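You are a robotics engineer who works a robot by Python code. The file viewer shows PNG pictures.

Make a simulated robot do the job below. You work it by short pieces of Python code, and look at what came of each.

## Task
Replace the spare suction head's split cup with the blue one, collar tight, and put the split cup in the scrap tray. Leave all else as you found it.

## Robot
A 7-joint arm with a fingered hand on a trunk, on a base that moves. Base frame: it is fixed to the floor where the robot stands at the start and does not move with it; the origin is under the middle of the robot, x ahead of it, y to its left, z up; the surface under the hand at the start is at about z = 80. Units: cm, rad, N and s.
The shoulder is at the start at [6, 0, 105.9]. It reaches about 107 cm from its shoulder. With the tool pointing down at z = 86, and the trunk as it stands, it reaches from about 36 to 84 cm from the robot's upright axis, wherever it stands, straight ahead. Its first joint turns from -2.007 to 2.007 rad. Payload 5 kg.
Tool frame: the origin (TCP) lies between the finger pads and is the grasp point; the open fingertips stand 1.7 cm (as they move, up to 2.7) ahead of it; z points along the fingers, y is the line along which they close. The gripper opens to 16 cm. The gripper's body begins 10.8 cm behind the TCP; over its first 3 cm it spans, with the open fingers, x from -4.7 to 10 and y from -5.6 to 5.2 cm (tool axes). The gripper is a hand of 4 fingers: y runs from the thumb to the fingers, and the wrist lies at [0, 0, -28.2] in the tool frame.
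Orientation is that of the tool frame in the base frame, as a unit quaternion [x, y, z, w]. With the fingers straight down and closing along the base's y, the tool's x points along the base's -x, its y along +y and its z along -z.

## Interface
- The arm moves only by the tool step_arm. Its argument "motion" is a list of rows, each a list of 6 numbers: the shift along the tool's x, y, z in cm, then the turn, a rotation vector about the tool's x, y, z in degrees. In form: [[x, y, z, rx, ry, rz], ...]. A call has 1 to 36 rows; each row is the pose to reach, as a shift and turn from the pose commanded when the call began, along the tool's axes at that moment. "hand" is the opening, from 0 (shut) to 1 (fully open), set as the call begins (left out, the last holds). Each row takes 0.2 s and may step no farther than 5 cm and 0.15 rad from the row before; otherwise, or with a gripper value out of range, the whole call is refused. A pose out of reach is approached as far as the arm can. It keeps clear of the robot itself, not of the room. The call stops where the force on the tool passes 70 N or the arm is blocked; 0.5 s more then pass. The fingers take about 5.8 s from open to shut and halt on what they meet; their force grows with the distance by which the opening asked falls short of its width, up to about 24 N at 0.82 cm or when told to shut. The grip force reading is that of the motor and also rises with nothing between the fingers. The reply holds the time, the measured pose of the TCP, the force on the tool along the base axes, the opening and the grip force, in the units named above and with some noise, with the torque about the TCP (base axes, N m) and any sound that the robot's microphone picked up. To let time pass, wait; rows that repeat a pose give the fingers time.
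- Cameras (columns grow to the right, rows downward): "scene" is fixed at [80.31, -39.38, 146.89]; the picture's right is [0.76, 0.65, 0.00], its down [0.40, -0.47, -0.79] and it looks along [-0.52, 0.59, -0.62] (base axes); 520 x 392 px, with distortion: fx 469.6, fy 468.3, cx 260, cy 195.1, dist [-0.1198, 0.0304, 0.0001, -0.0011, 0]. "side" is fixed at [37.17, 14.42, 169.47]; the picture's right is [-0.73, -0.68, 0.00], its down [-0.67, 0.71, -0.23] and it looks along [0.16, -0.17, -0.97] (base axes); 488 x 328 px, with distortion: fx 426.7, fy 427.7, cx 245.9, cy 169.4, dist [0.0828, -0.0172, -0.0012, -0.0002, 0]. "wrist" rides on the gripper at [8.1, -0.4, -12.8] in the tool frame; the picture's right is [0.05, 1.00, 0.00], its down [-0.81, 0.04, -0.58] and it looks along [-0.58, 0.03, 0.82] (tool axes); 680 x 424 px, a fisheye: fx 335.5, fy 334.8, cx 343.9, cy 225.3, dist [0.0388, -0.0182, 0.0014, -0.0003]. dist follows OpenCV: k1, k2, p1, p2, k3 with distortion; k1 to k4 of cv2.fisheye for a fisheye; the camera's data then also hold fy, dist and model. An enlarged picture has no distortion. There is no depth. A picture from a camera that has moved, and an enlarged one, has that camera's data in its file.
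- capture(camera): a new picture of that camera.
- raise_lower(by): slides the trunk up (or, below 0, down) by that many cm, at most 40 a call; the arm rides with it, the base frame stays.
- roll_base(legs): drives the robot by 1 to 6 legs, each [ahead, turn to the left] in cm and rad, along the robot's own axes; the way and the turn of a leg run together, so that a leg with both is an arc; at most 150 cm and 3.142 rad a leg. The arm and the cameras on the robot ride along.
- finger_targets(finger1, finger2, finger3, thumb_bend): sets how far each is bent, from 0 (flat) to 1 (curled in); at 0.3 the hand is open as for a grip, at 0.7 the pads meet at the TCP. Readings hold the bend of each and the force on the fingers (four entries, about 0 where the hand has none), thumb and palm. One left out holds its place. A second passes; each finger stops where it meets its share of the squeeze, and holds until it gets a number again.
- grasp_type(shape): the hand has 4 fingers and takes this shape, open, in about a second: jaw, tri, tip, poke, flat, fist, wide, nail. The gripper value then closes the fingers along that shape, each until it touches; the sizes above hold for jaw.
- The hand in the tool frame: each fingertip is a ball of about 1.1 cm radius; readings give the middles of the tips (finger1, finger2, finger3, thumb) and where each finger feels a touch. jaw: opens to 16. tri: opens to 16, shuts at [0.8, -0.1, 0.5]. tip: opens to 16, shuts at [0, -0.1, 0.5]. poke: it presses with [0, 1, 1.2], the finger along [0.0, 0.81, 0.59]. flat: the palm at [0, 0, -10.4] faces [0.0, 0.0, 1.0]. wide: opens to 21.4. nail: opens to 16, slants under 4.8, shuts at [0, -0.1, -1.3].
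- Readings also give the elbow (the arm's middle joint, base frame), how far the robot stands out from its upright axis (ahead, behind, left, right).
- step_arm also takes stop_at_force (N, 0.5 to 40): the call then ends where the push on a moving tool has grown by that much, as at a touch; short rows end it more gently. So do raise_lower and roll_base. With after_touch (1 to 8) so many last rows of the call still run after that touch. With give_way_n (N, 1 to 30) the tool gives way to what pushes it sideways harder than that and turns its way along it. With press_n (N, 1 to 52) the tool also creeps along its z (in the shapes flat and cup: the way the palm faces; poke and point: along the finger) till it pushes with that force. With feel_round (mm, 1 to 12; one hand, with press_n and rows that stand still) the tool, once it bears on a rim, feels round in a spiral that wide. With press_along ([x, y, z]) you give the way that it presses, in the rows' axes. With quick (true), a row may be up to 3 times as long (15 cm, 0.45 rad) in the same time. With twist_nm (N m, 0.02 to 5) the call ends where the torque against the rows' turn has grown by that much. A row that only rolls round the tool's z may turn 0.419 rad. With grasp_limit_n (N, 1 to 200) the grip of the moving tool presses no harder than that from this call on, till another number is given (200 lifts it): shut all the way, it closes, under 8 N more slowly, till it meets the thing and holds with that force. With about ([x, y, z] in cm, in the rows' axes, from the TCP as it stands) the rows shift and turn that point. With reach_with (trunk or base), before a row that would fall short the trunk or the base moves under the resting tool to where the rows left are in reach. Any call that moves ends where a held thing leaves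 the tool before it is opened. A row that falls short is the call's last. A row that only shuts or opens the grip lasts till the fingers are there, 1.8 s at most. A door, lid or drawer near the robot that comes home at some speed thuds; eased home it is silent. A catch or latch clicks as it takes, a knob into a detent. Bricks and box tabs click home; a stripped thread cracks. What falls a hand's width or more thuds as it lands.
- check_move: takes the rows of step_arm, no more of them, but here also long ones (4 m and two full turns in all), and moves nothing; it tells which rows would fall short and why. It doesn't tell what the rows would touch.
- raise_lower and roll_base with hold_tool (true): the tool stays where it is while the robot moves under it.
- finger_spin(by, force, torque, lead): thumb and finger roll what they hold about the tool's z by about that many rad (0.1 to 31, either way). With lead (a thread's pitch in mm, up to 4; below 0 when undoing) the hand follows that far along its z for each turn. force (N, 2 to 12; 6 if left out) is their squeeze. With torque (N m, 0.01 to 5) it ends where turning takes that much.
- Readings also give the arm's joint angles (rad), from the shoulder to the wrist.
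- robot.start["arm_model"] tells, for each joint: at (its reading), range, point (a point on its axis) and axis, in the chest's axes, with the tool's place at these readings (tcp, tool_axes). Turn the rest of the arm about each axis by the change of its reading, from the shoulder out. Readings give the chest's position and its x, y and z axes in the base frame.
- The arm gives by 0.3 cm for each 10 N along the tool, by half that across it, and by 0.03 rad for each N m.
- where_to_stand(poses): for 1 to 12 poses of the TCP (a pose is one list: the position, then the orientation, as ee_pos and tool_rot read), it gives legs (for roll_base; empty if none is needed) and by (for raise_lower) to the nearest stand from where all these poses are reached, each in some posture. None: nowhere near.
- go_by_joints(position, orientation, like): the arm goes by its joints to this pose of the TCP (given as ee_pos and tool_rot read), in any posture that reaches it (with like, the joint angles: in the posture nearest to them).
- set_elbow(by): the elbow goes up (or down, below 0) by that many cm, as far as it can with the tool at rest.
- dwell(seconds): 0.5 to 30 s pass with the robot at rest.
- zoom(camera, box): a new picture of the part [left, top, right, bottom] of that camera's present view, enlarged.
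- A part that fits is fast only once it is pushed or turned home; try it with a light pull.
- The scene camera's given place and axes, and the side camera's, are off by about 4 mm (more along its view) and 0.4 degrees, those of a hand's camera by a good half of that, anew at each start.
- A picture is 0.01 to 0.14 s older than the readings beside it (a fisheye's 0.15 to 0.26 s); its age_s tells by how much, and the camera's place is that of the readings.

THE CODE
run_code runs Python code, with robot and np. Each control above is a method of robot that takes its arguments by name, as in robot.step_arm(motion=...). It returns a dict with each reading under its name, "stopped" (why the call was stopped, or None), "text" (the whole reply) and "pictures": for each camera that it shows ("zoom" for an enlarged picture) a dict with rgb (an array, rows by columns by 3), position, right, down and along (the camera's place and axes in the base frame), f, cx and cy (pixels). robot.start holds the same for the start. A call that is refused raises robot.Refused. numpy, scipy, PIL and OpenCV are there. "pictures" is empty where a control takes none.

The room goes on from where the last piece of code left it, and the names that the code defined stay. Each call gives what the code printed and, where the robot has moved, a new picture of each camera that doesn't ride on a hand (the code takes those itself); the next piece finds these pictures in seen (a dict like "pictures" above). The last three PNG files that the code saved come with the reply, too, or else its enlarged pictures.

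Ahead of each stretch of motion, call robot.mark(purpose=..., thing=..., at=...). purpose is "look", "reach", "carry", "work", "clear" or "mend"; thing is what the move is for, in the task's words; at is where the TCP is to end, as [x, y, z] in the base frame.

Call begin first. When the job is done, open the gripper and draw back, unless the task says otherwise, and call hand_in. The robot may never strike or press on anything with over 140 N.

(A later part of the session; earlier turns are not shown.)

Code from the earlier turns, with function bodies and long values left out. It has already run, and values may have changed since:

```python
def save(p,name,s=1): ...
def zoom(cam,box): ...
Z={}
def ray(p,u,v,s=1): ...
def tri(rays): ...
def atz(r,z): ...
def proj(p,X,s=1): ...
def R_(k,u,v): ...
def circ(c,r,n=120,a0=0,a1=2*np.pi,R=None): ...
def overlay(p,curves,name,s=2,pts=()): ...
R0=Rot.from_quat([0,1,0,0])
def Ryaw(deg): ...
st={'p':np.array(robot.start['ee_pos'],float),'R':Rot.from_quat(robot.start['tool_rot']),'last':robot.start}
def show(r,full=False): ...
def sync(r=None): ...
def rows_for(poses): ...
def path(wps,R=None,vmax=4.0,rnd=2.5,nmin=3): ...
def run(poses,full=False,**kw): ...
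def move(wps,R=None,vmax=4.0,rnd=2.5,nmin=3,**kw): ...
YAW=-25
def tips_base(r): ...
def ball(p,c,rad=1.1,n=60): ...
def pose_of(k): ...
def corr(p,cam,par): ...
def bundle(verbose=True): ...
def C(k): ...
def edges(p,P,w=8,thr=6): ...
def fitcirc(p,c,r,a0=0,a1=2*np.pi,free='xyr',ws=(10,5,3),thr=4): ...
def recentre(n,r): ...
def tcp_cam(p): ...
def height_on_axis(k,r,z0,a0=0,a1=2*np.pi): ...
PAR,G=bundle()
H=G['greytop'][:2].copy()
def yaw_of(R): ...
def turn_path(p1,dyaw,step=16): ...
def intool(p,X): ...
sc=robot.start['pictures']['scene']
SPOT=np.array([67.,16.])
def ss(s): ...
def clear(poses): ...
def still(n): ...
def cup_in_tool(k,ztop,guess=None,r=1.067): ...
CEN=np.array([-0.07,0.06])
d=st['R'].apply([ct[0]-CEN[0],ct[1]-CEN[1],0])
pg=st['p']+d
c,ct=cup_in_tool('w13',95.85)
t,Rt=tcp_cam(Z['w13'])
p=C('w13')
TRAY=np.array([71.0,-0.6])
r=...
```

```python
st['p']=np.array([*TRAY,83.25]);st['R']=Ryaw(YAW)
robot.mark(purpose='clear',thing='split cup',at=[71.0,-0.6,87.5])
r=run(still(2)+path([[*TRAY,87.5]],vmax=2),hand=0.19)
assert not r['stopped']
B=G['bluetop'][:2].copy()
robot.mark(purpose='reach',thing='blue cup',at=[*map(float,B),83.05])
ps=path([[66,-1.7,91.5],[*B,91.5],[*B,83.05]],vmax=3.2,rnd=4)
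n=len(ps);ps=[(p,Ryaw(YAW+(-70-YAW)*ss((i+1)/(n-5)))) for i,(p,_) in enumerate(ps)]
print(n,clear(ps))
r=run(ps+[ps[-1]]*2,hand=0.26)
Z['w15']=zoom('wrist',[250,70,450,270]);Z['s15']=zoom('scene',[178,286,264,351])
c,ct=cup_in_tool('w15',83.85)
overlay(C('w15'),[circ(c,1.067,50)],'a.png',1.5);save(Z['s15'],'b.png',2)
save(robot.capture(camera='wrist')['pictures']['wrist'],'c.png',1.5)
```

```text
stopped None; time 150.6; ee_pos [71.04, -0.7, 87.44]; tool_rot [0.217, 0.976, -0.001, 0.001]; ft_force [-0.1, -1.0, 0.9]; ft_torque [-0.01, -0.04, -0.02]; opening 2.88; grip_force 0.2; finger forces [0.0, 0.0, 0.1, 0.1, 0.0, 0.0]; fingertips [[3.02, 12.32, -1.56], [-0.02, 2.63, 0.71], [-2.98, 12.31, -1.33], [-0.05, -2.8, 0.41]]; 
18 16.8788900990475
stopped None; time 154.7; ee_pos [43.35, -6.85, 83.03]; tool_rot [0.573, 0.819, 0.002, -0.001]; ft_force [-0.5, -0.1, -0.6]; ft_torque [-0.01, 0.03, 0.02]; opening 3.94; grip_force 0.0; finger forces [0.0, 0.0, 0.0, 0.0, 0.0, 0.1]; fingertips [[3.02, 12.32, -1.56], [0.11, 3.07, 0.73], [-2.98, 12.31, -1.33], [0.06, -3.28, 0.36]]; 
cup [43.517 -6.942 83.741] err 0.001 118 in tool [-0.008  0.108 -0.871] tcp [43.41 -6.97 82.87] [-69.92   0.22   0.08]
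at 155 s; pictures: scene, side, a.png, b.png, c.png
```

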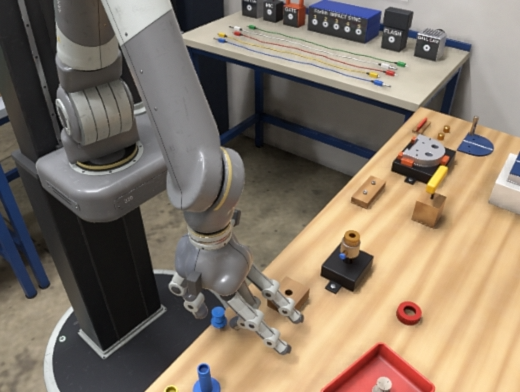

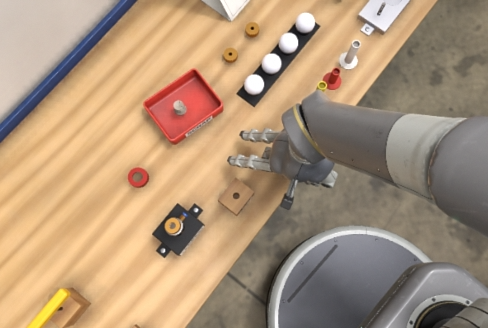

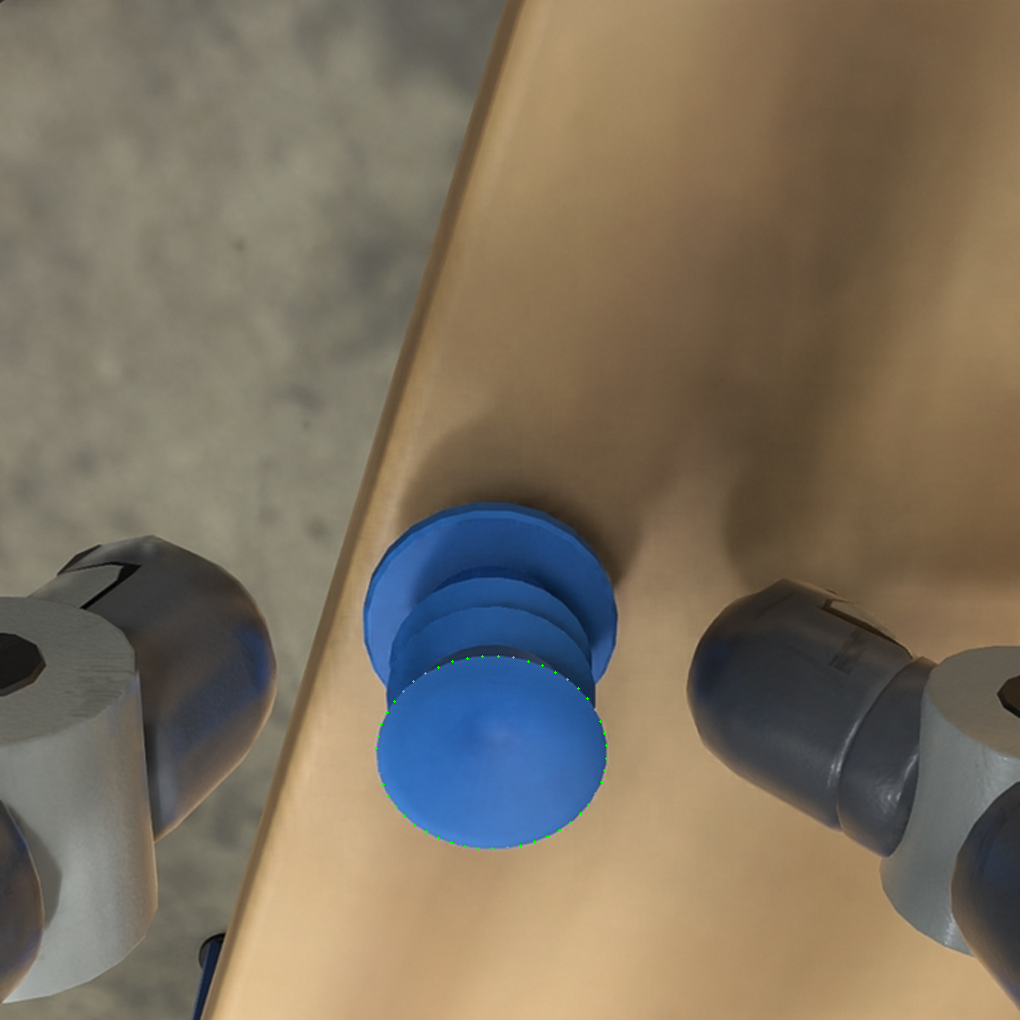

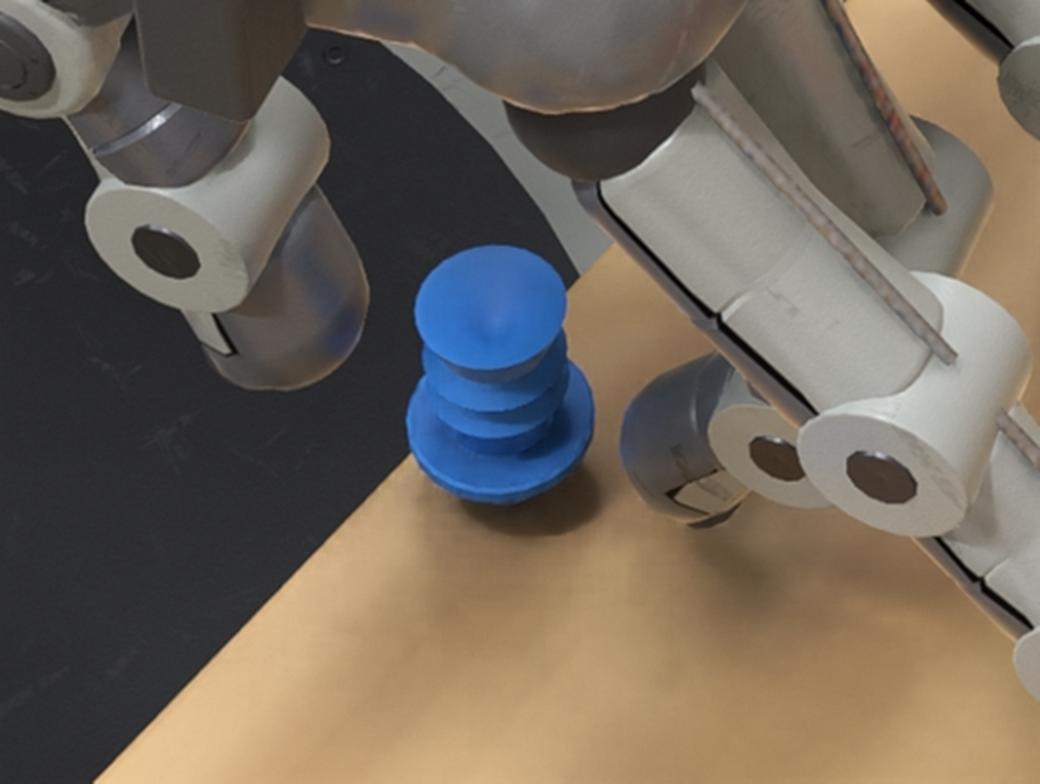

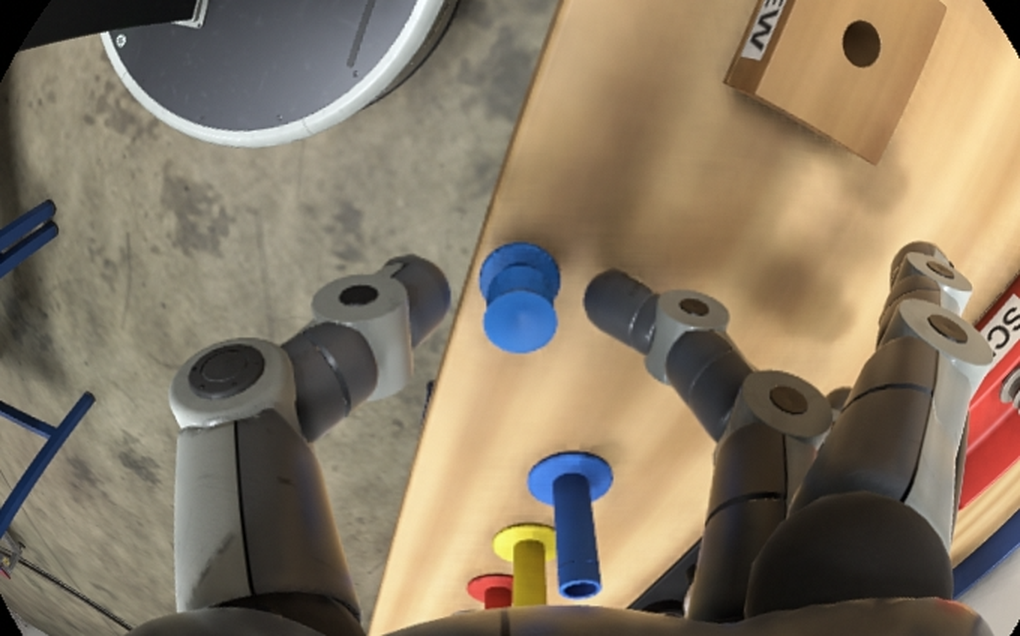

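```python
pg=st['p']+st['R'].apply([0,0.06,0.06])
r=run([(pg,st['R'])]*8,hand=0.0,grasp_limit_n=14,full=True)
Z['w16']=zoom('wrist',[250,70,450,270]);Z['s16']=zoom('scene',[178,286,264,351])
c,ct=cup_in_tool('w16',83.78)
overlay(C('w16'),[circ(c,1.067,50),circ(c+[0,0,-2.42],1.35,50)],'a.png',1.5);save(Z['s16'],'b.png',2)
```

```text
time: 157.7
ee_pos: [43.63, -6.86, 82.93]
tool_rot: [0.573, 0.82, 0.002, -0.001]
ft_force: [0.2, 1.0, -0.3]
mean force: [-0.18, -0.01, 0.14]
ft_torque: [0.01, 0.03, -0.02]
opening: 1.52
grip_force: 14.2
shape: tip
bend: [0.27, 0.67, 0.25, 0.66]
finger forces: [0.0, 13.2, 0.0, 0.0, 13.1, 0.0]
fingertips: [[3.04, 9.5, 0.47], [0.06, 1.73, 0.6], [-3.02, 9.71, 0.38], [-0.06, -2.04, 0.36]]
touch: [-, [0.13, 1.02, 0.61], -, [-0.01, -1.14, 0.3]]
joint angles: [0.211, 0.262, 0.03, 2.316, -0.178, 0.656, -0.693]
elbow: [19.4, -2.79, 142.18]
joints allow a turn about the tool's z of: [5.76, -2.967]
trunk travel left (down, up): [-66.9, 32.1]
robot x, y, heading: [0.12, -0.02, -0.002]
stands out: [55.3, 30.2, 34.5, 34.5]
chest position: [0.03, -0.01, 105.93]
chest axes: [[1.0, 0.0, -0.0001], [0.0, 1.0, 0.0], [0.0001, 0.0, 1.0]]
cup [43.382 -6.816 83.935] err 0.0039 119 in tool [-0.04   0.032 -0.941] tcp [43.34 -6.79 82.99] [-6.998e+01  2.500e-01  5.000e-02]
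at 158 s; pictures: scene, side, a.png, b.png
```

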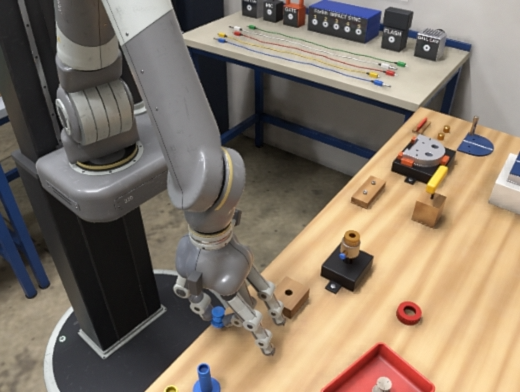

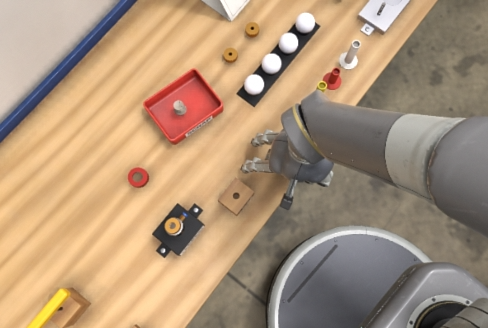

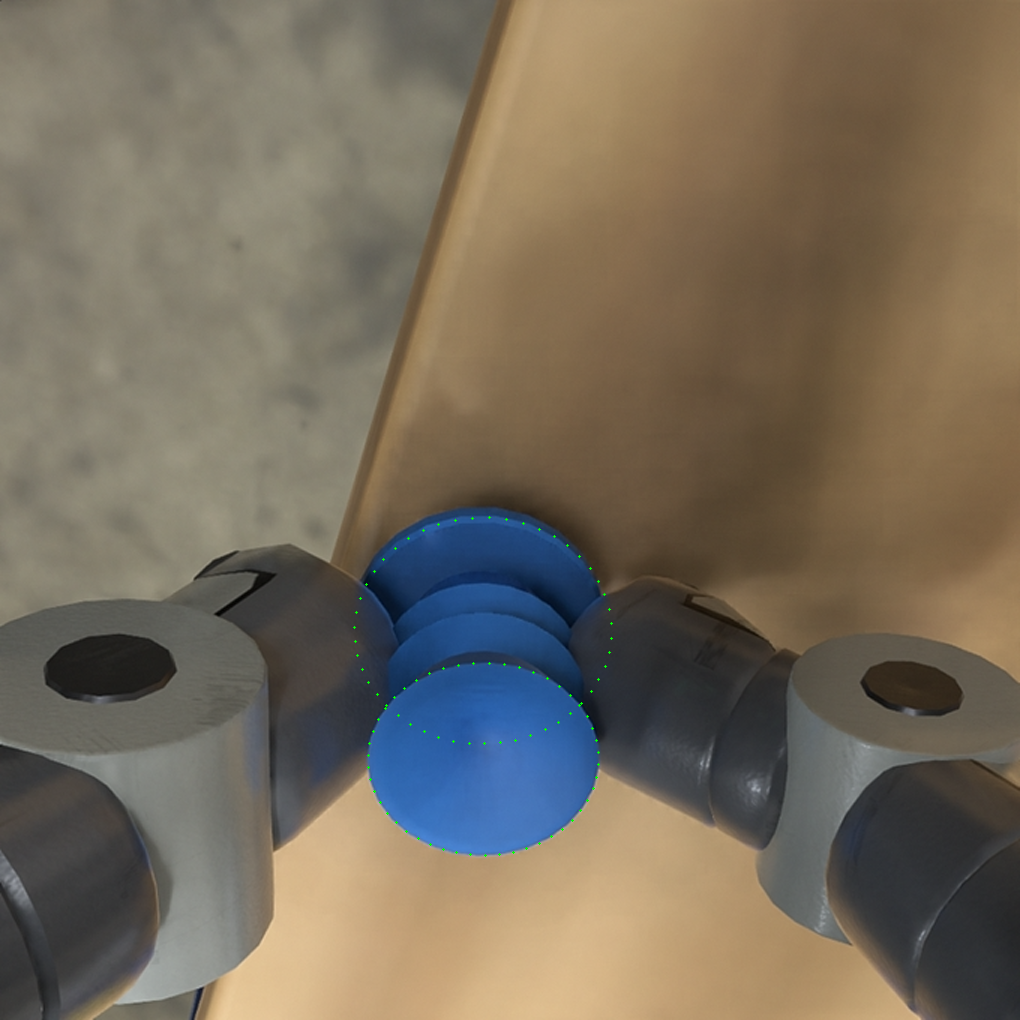

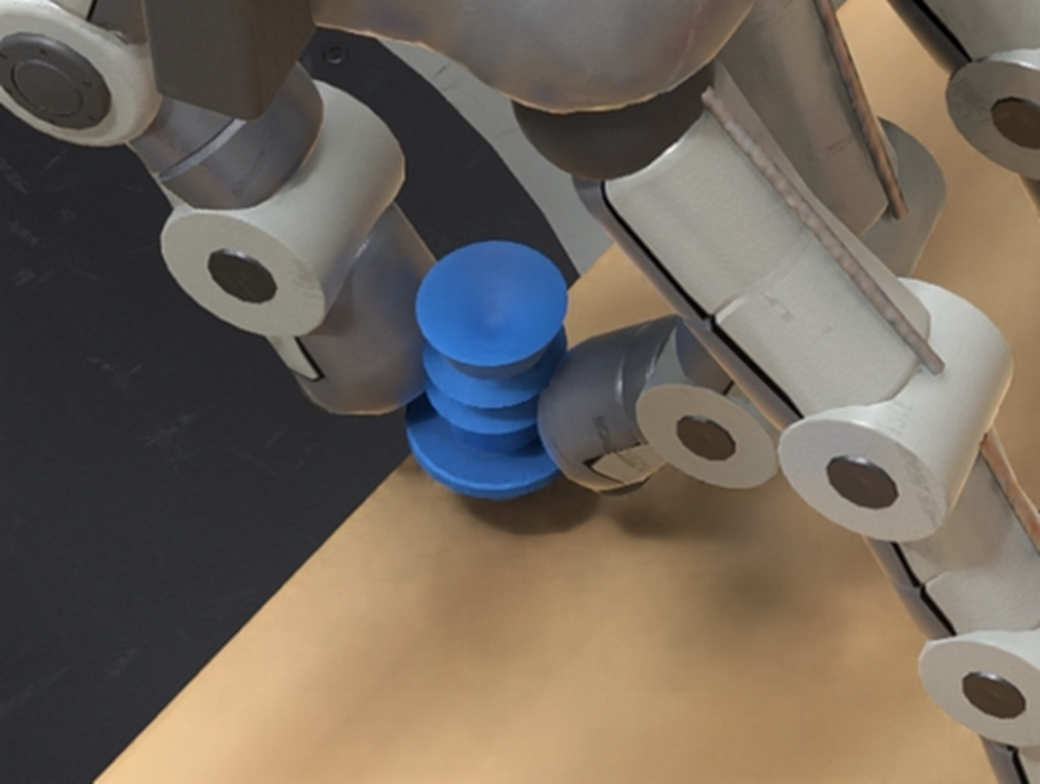

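```python
HP=np.array([52.87,17.85])
robot.mark(purpose='carry',thing='blue cup, into the spare suction head',at=[52.87,17.85,91.1])
ps=path([[*st['p'][:2],95.5],[*HP,95.5],[*HP,92.7]],vmax=3.0,rnd=6)
n=len(ps);ps=[(p,Ryaw(-70+45*ss((i+1-5)/(n-8)))) for i,(p,_) in enumerate(ps)]
r=run(ps+[ps[-1]]*2)
Z['w17']=zoom('wrist',[250,70,450,270]);Z['s17']=zoom('scene',[310,205,396,270])
c,ct=cup_in_tool('w17',93.6)
def scene_cup(k,c0):
    cs,_,e,n=fitcirc(C(k),c0,1.067,free='xy',ws=(10,5,3));return cs,e,n
print(scene_cup('s17',c))
overlay(C('w17'),[circ(c,1.067,50),circ(c+[0,0,-2.42],1.35,50),circ([*H,89.3],1.38,50)],'a.png',1.5);save(Z['s17'],'b.png',2)
```

```text
stopped None; time 162.2; ee_pos [52.93, 17.84, 92.72]; tool_rot [0.218, 0.976, 0.0, 0.001]; ft_force [0.2, 0.3, -1.0]; ft_torque [-0.01, 0.0, -0.02]; opening 1.52; grip_force 14.0; finger forces [0.0, 13.1, 0.1, 0.0, 13.3, 0.0]; fingertips [[3.04, 9.5, 0.47], [0.06, 1.73, 0.6], [-3.06, 9.47, 0.35], [-0.06, -2.04, 0.36]]; 
cup [52.893 17.756 93.593] err 0.0039 120 in tool [-0.026  0.035 -0.958] tcp [52.86 17.74 92.63] [-25.22  -0.1    0.11]
(array([52.813, 17.905, 93.593]), 0.0129, 118)
at 162 s; pictures: scene, side, a.png, b.png
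```

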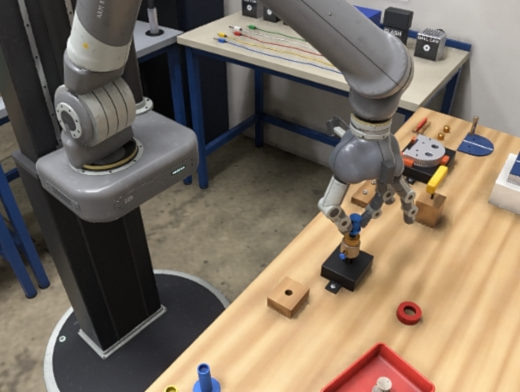

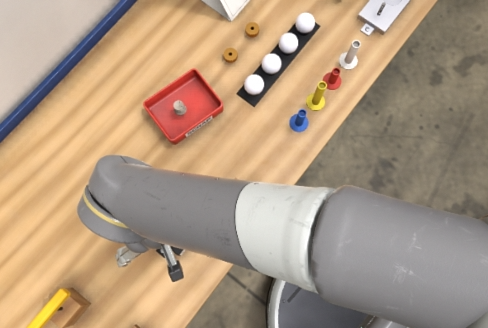

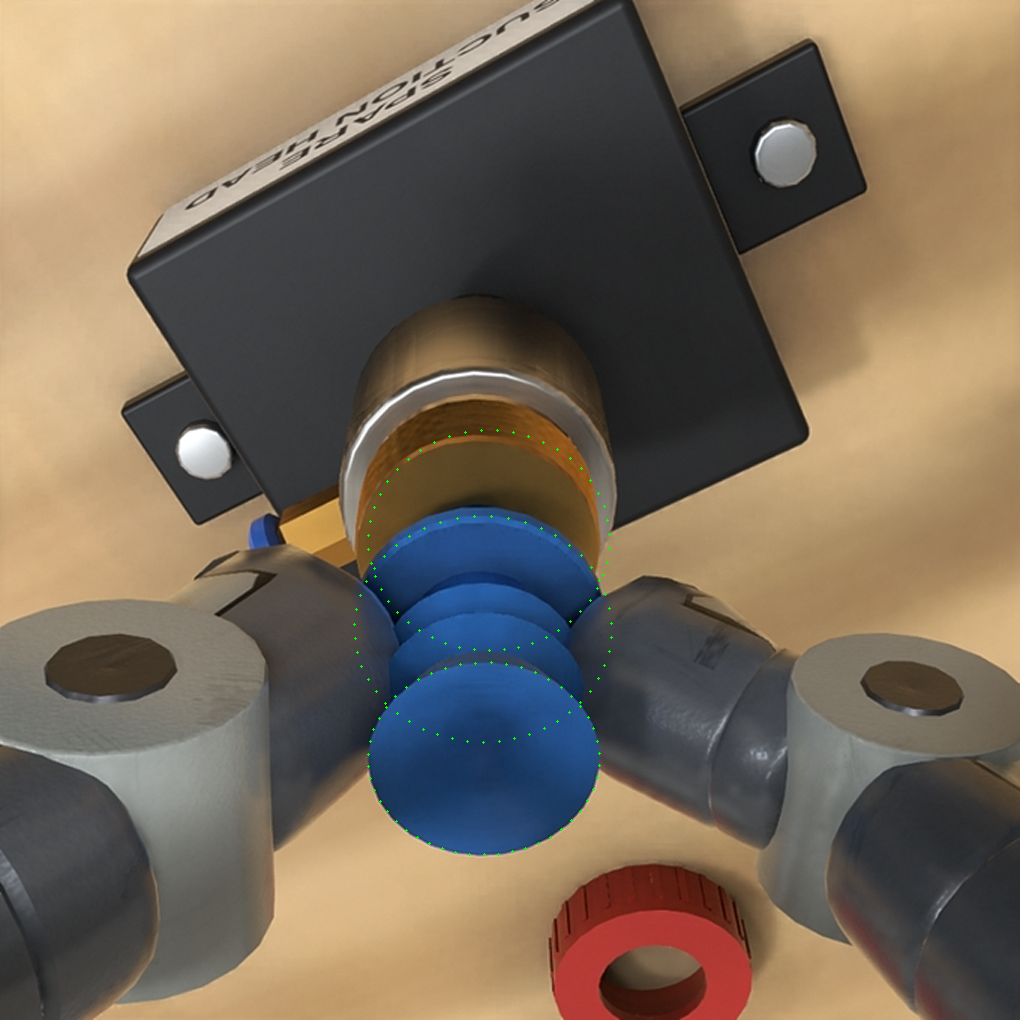

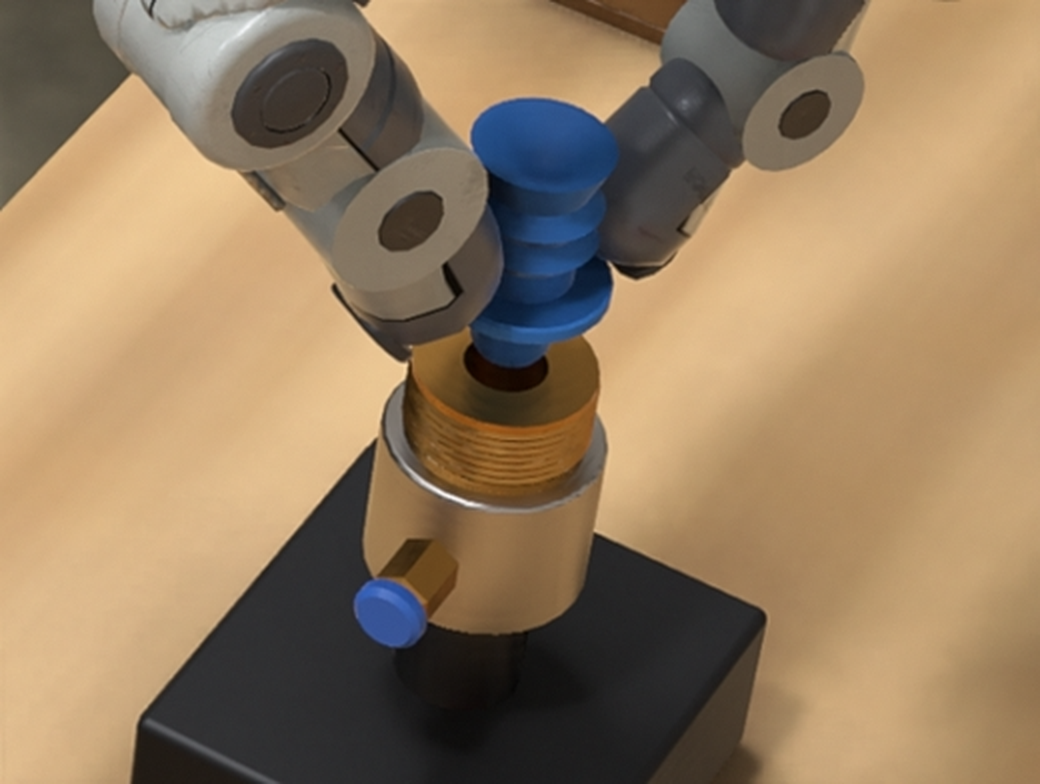

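```python
p=C('w17');t,Rt=tcp_cam(Z['w17'])
ac=np.arctan2(*(p['position'][:2]-H)[::-1])
f0=atz(ray(p,479,550,1.5),89.3)
print('face s',fitcirc(C('s13'),[*H,89.296],1.38,ws=(3,2)))
for z in (89.2,89.3,89.4):
    f0=atz(ray(p,479,553,1.5),z);print(z,fitcirc(p,f0,1.38,ac-1.6,ac+1.6,ws=(3,2,1.5)))
# bolts
def blob(k,u,v,rad):
    im=Z[k]['rgb'].astype(float).mean(2);yy,xx=np.mgrid[:im.shape[0],:im.shape[1]]
    m=((xx-u)**2+(yy-v)**2<rad**2)&(im>105);return xx[m].mean(),yy[m].mean()
def cam_shift(k,extra=()):
    p=C(k);rs=[]
    for n in('bolt','bolt2'):
        uv=proj(p,G[n])[0];o,d=ray(p,*blob(k,*uv,30));rs.append((G[n],d))
    rs+=list(extra)
    A=sum(np.eye(3)-np.outer(d,d) for o,d in rs);b=sum((np.eye(3)-np.outer(d,d))@o for o,d in rs)
    return np.linalg.solve(A,b)-p['position']
for k in('w12','w13','w17'): print(k,cam_shift(k).round(3))
fl=fitcirc(p,c+[0,0,-2.42],1.35,ac-1.1,ac+1.1,free='xy',ws=(2,1.5));print('flange',fl,'top',c)
ps_=C('s17');cs=fitcirc(ps_,c,1.067,ws=(6,3,2));print('scene top',cs)
a=zoom('scene',[333,218,373,248]);Z['s17b']=a
cc=np.array([*H,93.62])
overlay(C(a),[circ(cc,1.067,50),circ(cc+[0,0,-2.42],1.35,50),circ(cc+[0,0,-3.85],.56,50),circ([*H,89.296],.626,50)],'a.png',2)
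```

```text
face s (array([52.81 , 17.885, 89.296]), 1.381, 0.0009, 105)
89.2 (array([52.949, 17.677, 89.2  ]), 1.414, 0.0051, 88)
89.3 (array([52.846, 17.73 , 89.3  ]), 1.382, 0.005, 45)
89.4 (array([52.783, 17.735, 89.4  ]), 1.384, 0.0053, 91)
w12 [ 0.029  0.059 -0.094]
w13 [-0.037  0.105 -0.193]
w17 [-0.012  0.149 -0.084]
flange (array([52.879, 17.732, 91.173]), 1.35, 0.0038, 98) top [52.893 17.756 93.593]
scene top (array([52.809, 17.921, 93.593]), 1.051, 0.0063, 117)
at 162 s; pictures: a.png
```

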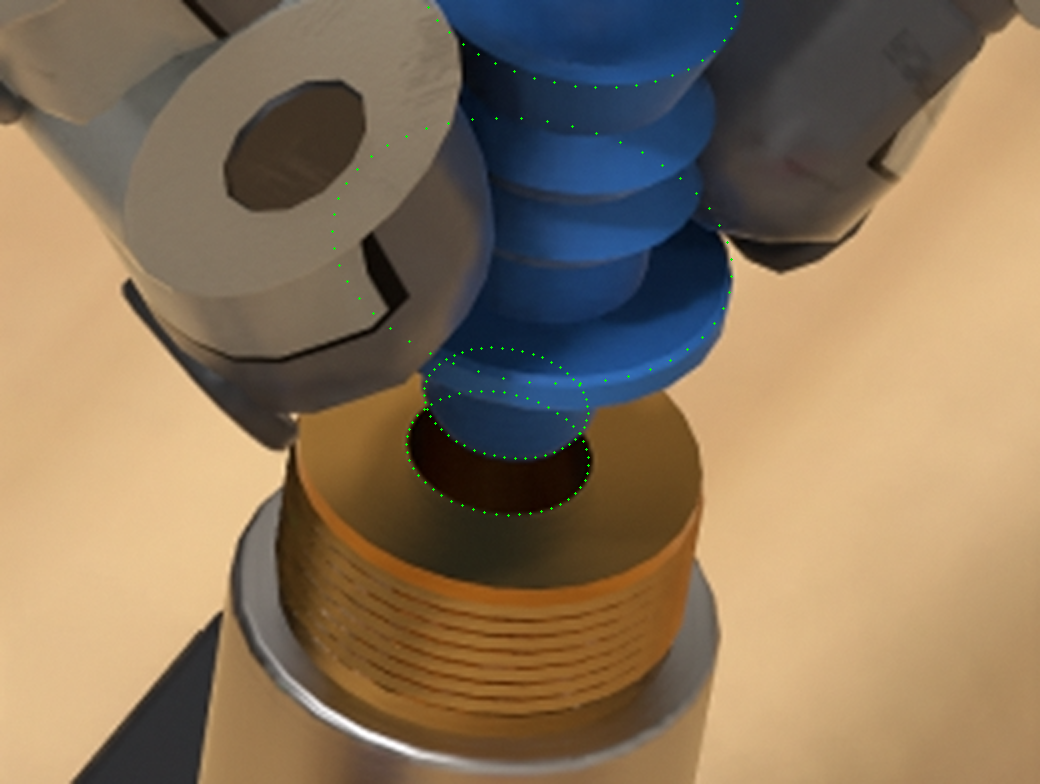

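```python
HP=HP+[-0.03,-0.005]
r=run([(np.array([*HP,z]),Ryaw(YAW)) for z in np.arange(92.55,90.6,-0.13)],stop_at_force=4,full=True)
Z['w18']=zoom('wrist',[250,70,450,270]);Z['s18']=zoom('scene',[310,212,396,277])
print(tcp_cam(Z['w18'])[0],height_on_axis('s18',1.067,92.02),height_on_axis('sh',1.067,92.02))
save(Z['w18'],'a.png',1.5);save(Z['s18'],'b.png',2)
```

```text
time: 165.7
ee_pos: [52.88, 17.73, 91.16]
tool_rot: [0.218, 0.976, 0.0, 0.001]
ft_force: [0.3, -0.4, 1.0]
ft_torque: [0.04, -0.03, -0.02]
opening: 1.51
grip_force: 13.9
shape: tip
bend: [0.27, 0.67, 0.27, 0.66]
finger forces: [0.0, 14.4, 0.0, 0.0, 14.1, 0.1]
fingertips: [[3.04, 9.5, 0.47], [0.06, 1.73, 0.6], [-3.06, 9.47, 0.35], [0.04, -2.01, 0.42]]
touch: [-, [0.14, 0.96, 0.55], -, [0.03, -1.11, 0.39]]
joint angles: [-0.117, 0.363, 0.291, 1.901, -0.414, 1.044, -0.939]
elbow: [23.2, 2.96, 140.8]
joints allow a turn about the tool's z of: [5.934, -2.443]
trunk travel left (down, up): [-66.9, 32.1]
robot x, y, heading: [0.12, -0.02, -0.002]
stands out: [61.2, 30.2, 34.5, 34.5]
chest position: [0.02, -0.0, 105.93]
chest axes: [[1.0, 0.0, 0.0], [0.0, 1.0, -0.0001], [0.0, 0.0001, 1.0]]
stopped in row 15: the force on the tool changed by as much as was asked; the commanded pose now lies on the row's line, as far along as the tool got
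[52.82871271 17.81292024 91.05989646] (array([52.796, 17.858, 92.069]), 0.0094, 116) (array([52.809, 17.865, 92.024]), 0.0017, 118)
at 166 s; pictures: scene, side, a.png, b.png
```

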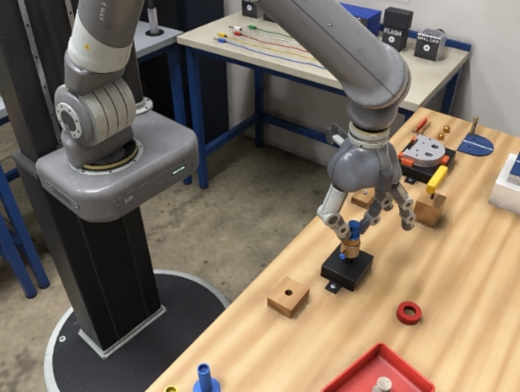

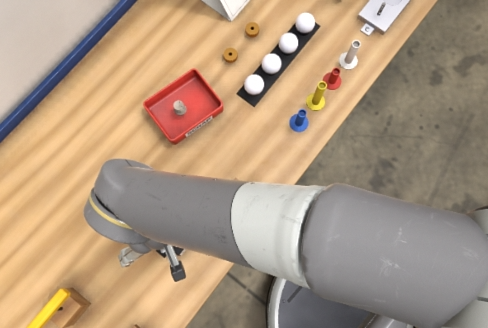

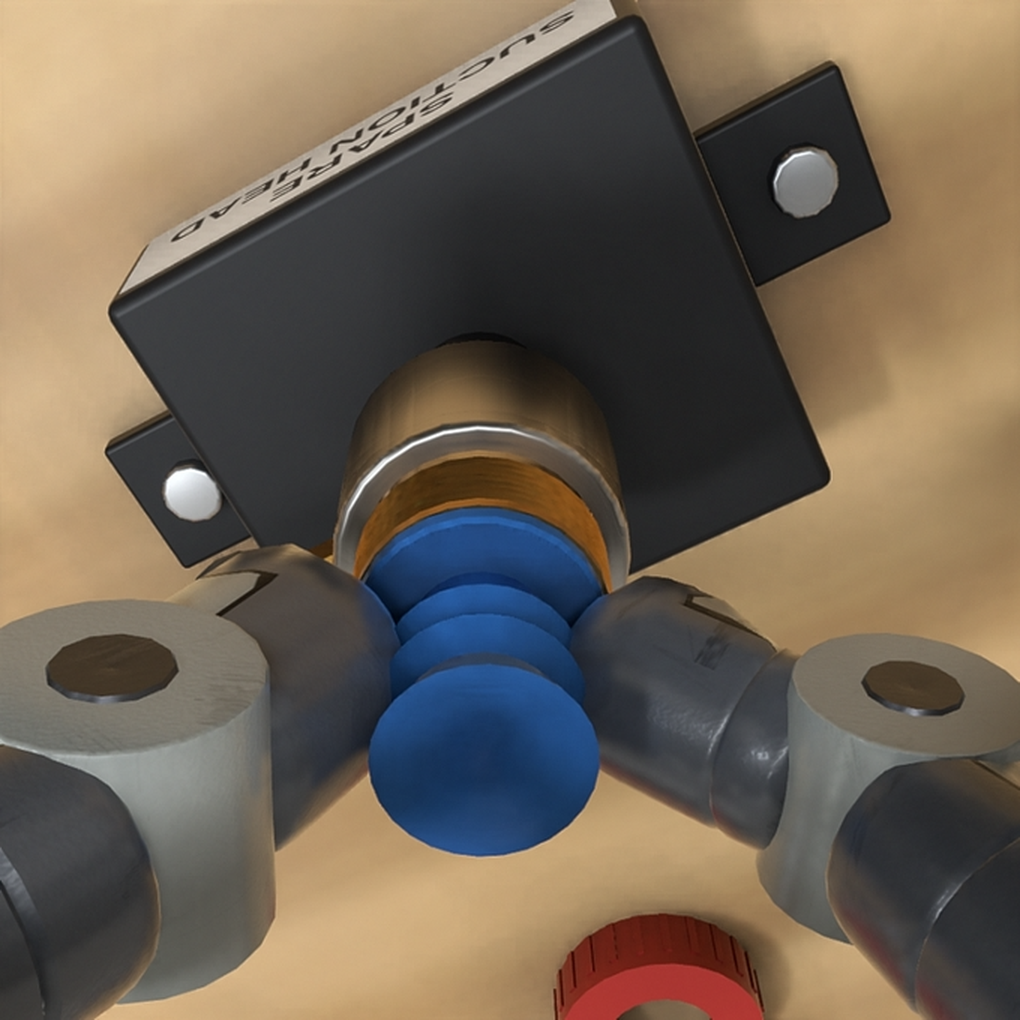

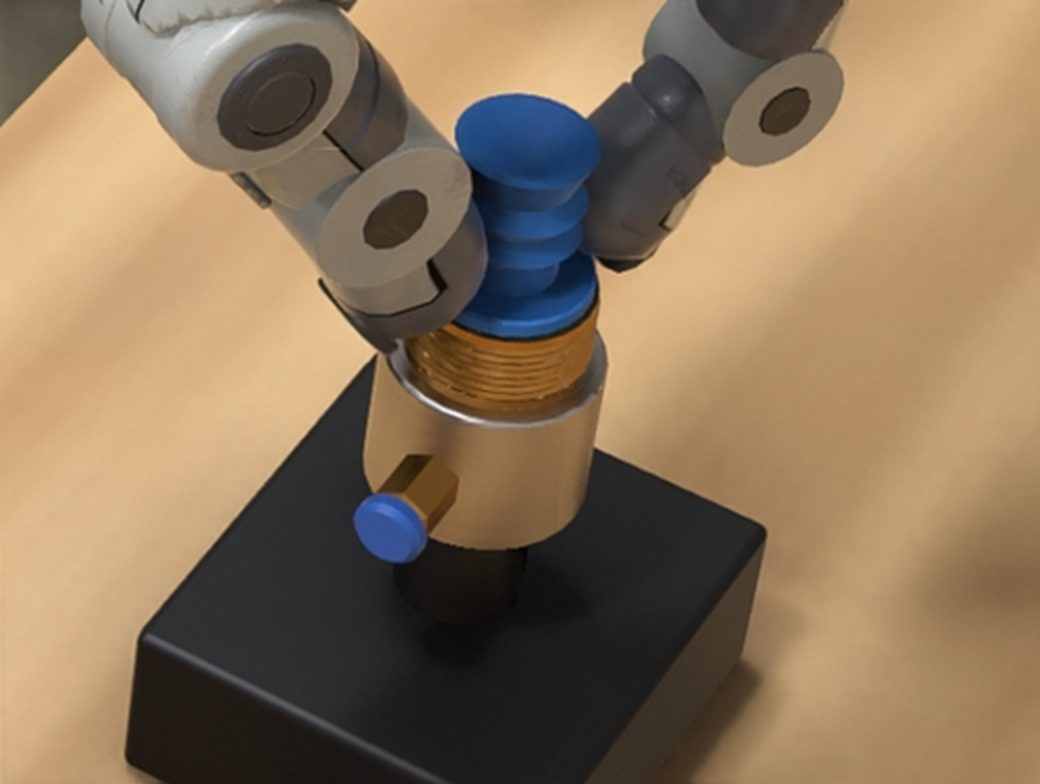

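```python
st['p']=np.array([*HP,91.12]);st['R']=Ryaw(YAW)
robot.mark(purpose='clear',thing='blue cup',at=[*map(float,HP),95.0])
r=run(still(3),hand=0.33)
SP=np.array([67.03,15.99])
robot.mark(purpose='reach',thing='collar',at=[67.03,15.99,81.9])
ps=path([[*HP,96.8],[*SP,96.0],[*SP,82.0]],vmax=3.0,rnd=4)
r=run(ps+[ps[-1]]*2)
Z['w19']=zoom('wrist',[250,70,450,270]);Z['s19']=zoom('scene',[310,212,396,277])
def collar_in_tool(k,g=(-0.05,0.05,0.2),ws=(14,8,4,2)):
    t,Rt=tcp_cam(Z[k]);c=t+Rt.apply(g)
    c,_,e,n=fitcirc(C(k),c,2.055,free='xy',ws=ws[:2])
    c,_,e,n=fitcirc(C(k),c,2.055,free='xyz',ws=ws[2:]);print('collar',c,'in tool',intool(Z[k],c),e,n,'tcp',t.round(2),(Rt*R0.inv()).as_euler('ZYX',degrees=True).round(2))
    return c,intool(Z[k],c)
c,ct=collar_in_tool('w19')
print(height_on_axis('s19',1.067,92.02),fitcirc(C('s19'),[*H,92.024],1.067,ws=(4,2)))
overlay(C('w19'),[circ(c,2.055,70),circ(c,1.123,50)],'a.png',1.5);save(Z['s19'],'b.png',2)
```

```text
stopped None; time 167.4; ee_pos [52.88, 17.73, 91.12]; tool_rot [0.218, 0.976, 0.0, 0.001]; ft_force [0.3, 0.3, -0.2]; ft_torque [-0.01, 0.01, -0.01]; opening 5.18; grip_force 0.0; finger forces [0.1, 0.0, 0.1, 0.0, 0.0, 0.1]; fingertips [[2.98, 12.31, -1.36], [0.01, 3.71, 0.71], [-3.02, 12.44, -1.46], [-0.06, -3.82, 0.43]]; 
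stopped None; time 171.1; ee_pos [66.87, 15.89, 81.96]; tool_rot [0.218, 0.976, 0.0, 0.0]; ft_force [-0.1, -1.2, -0.4]; ft_torque [0.0, 0.0, -0.01]; opening 5.19; grip_force 0.0; finger forces [0.0, 0.0, 0.1, 0.0, 0.0, 0.1]; fingertips [[2.98, 12.31, -1.36], [0.01, 3.71, 0.71], [-3.02, 12.44, -1.46], [-0.06, -3.82, 0.43]]; 
collar [66.955 15.844 81.456] in tool [-0.068  0.011  0.445] 0.0041 106 tcp [66.89 15.86 81.9 ] [-2.518e+01 -1.000e-02 -2.000e-02]
(array([52.782, 17.851, 92.047]), 0.0016, 120) (array([52.771, 17.877, 92.024]), 1.064, 0.0024, 120)
at 171 s; pictures: scene, side, a.png, b.png
```

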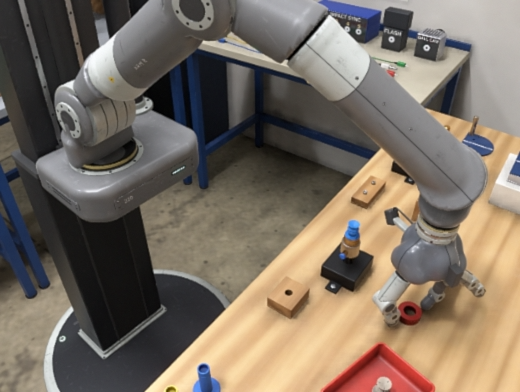

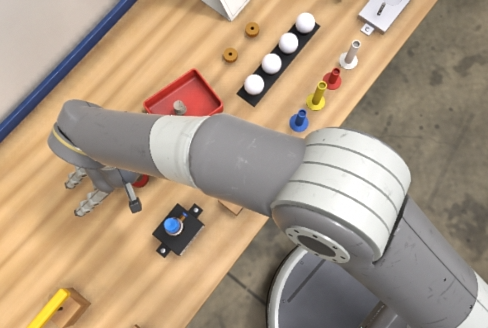

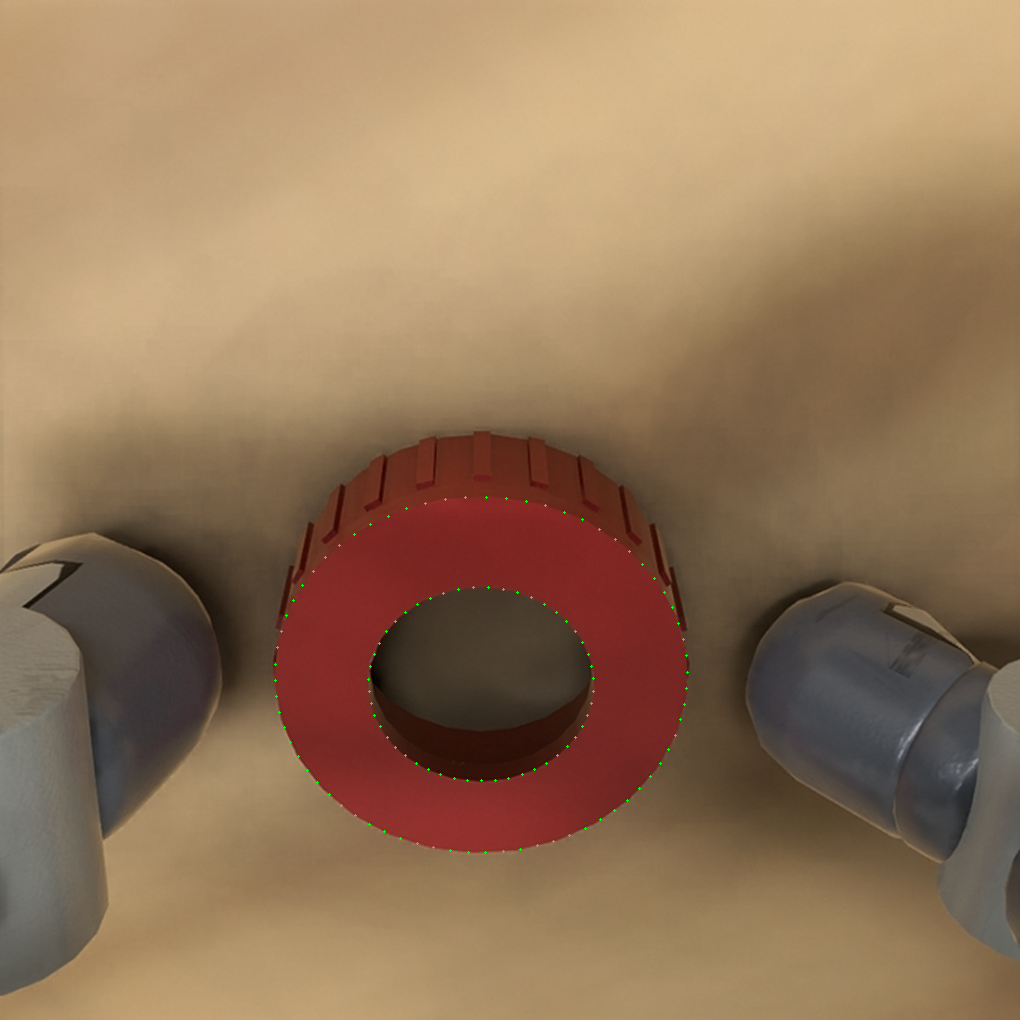

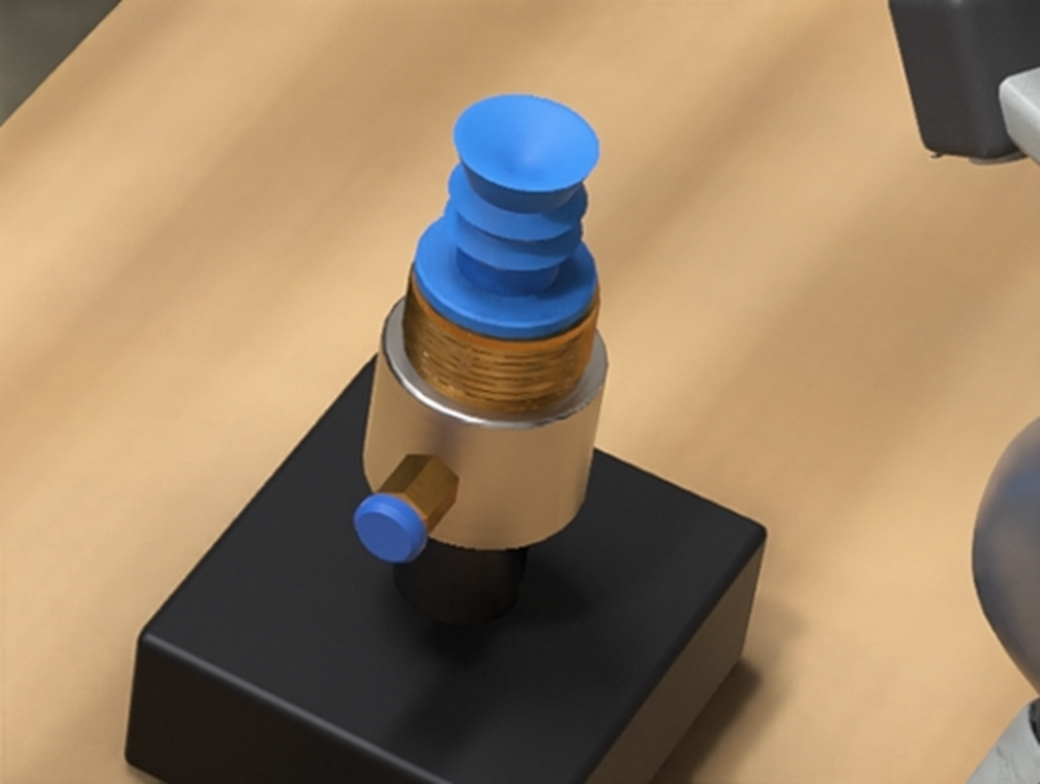

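```python
uv=proj(sc,[*SPOT,82])[0]
Z['s20']=zoom('scene',[int(uv[0]-50),int(uv[1]-45),int(uv[0]+40),int(uv[1]+25)])
for k,g in [('s9',(530,478)),('s20',(528,487))]:
    p=C(k);print(k,fitcirc(p,atz(ray(p,*g,2),81.5),1.123,ws=(6,3,2)))
print(robot.check_move(motion=[[0,0,0.2,0,0,0]])['text'])
save(Z['s20'],'a.png',2)
```

```text
s9 (array([66.995, 16.22 , 81.5  ]), 1.118, 0.0016, 120)
s20 (array([67.003, 15.923, 81.5  ]), 1.116, 0.0009, 120)
every row is in reach
fingertips at the last pose, as now bent (base frame): [[69.5, 28.3, 83.1], [68.6, 19.3, 81.1], [75.0, 25.9, 83.3], [65.4, 12.4, 81.4]]
at 171 s; pictures: scene, side, a.png
```

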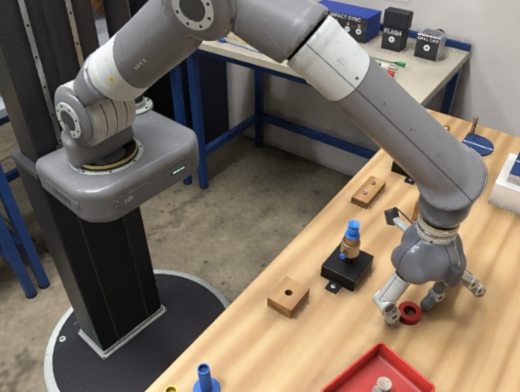

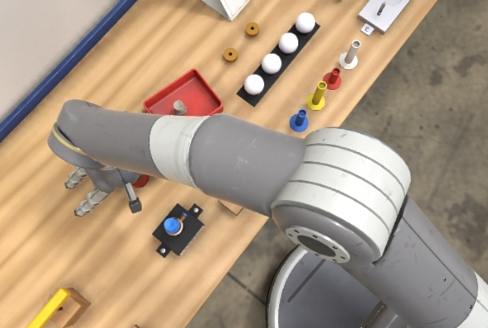

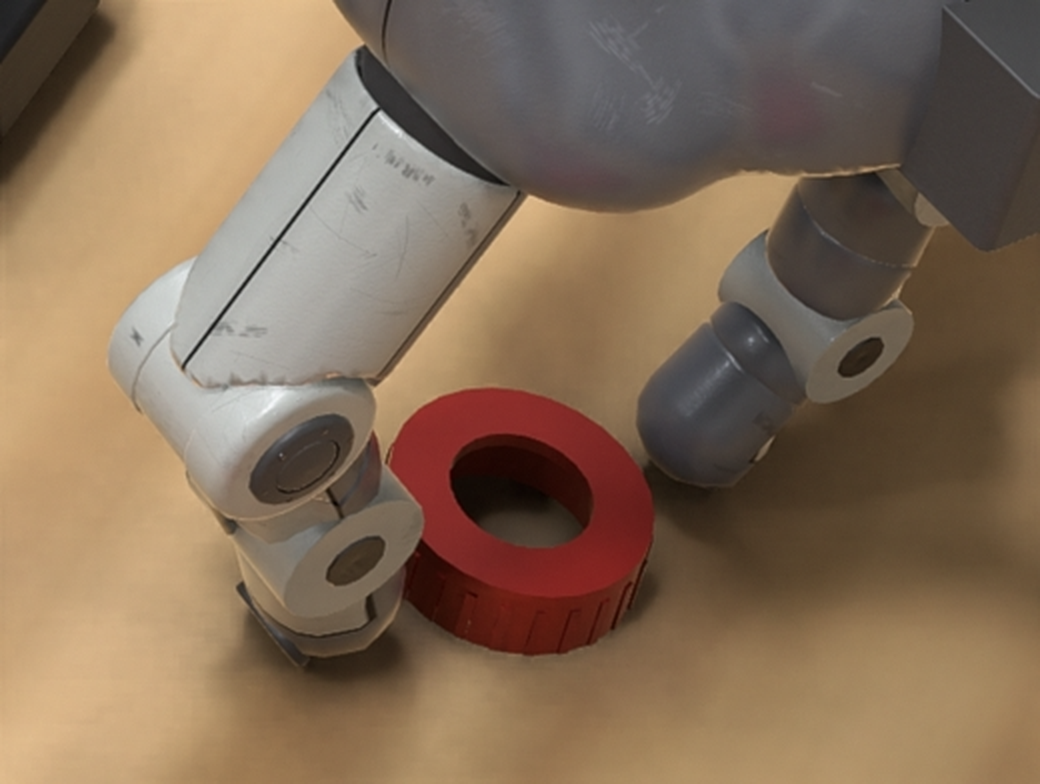

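```python
pg=st['p']+st['R'].apply([-0.02,-0.03,0.24])
r=run([(pg,st['R'])]*6,hand=0.0,grasp_limit_n=16,full=True)
Z['w21']=zoom('wrist',[250,70,450,270]);Z['s21']=zoom('scene',[int(uv[0]-50),int(uv[1]-45),int(uv[0]+40),int(uv[1]+25)])
c,ct=collar_in_tool('w21')
overlay(C('w21'),[circ(c,2.055,70),circ(c,1.123,50)],'a.png',1.5);save(Z['s21'],'b.png',2)
```

```text
time: 172.8
ee_pos: [67.07, 15.88, 81.75]
tool_rot: [0.217, 0.976, -0.002, 0.0]
ft_force: [-0.9, -1.0, 2.4]
mean force: [-0.43, -0.35, 3.47]
ft_torque: [-0.05, 0.05, 0.01]
opening: 3.68
grip_force: 15.5
shape: tip
bend: [0.14, 0.62, 0.15, 0.61]
finger forces: [0.0, 14.4, 0.0, 0.0, 16.5, 0.1]
fingertips: [[2.96, 10.76, -0.16], [-0.02, 2.72, 0.63], [-2.95, 10.92, -0.15], [0.0, -3.02, 0.41]]
touch: [-, [-0.1, 1.91, 0.57], -, [0.12, -2.25, 0.7]]
joint angles: [-0.099, 0.778, 0.23, 1.468, -0.497, 1.077, -1.03]
elbow: [35.76, 4.1, 130.88]
joints allow a turn about the tool's z of: [5.585, -2.269]
trunk travel left (down, up): [-66.9, 32.1]
robot x, y, heading: [0.12, -0.02, -0.002]
stands out: [75.9, 30.2, 34.5, 34.5]
chest position: [0.01, -0.01, 105.93]
chest axes: [[1.0, -0.0001, 0.0001], [0.0001, 1.0, 0.0], [-0.0001, 0.0, 1.0]]
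collar [66.906 15.934 81.49 ] in tool [-0.067 -0.027  0.281] 0.0052 91 tcp [66.86 15.99 81.77] [-2.513e+01 -1.000e-02 -1.800e-01]
at 173 s; pictures: scene, side, a.png, b.png
```

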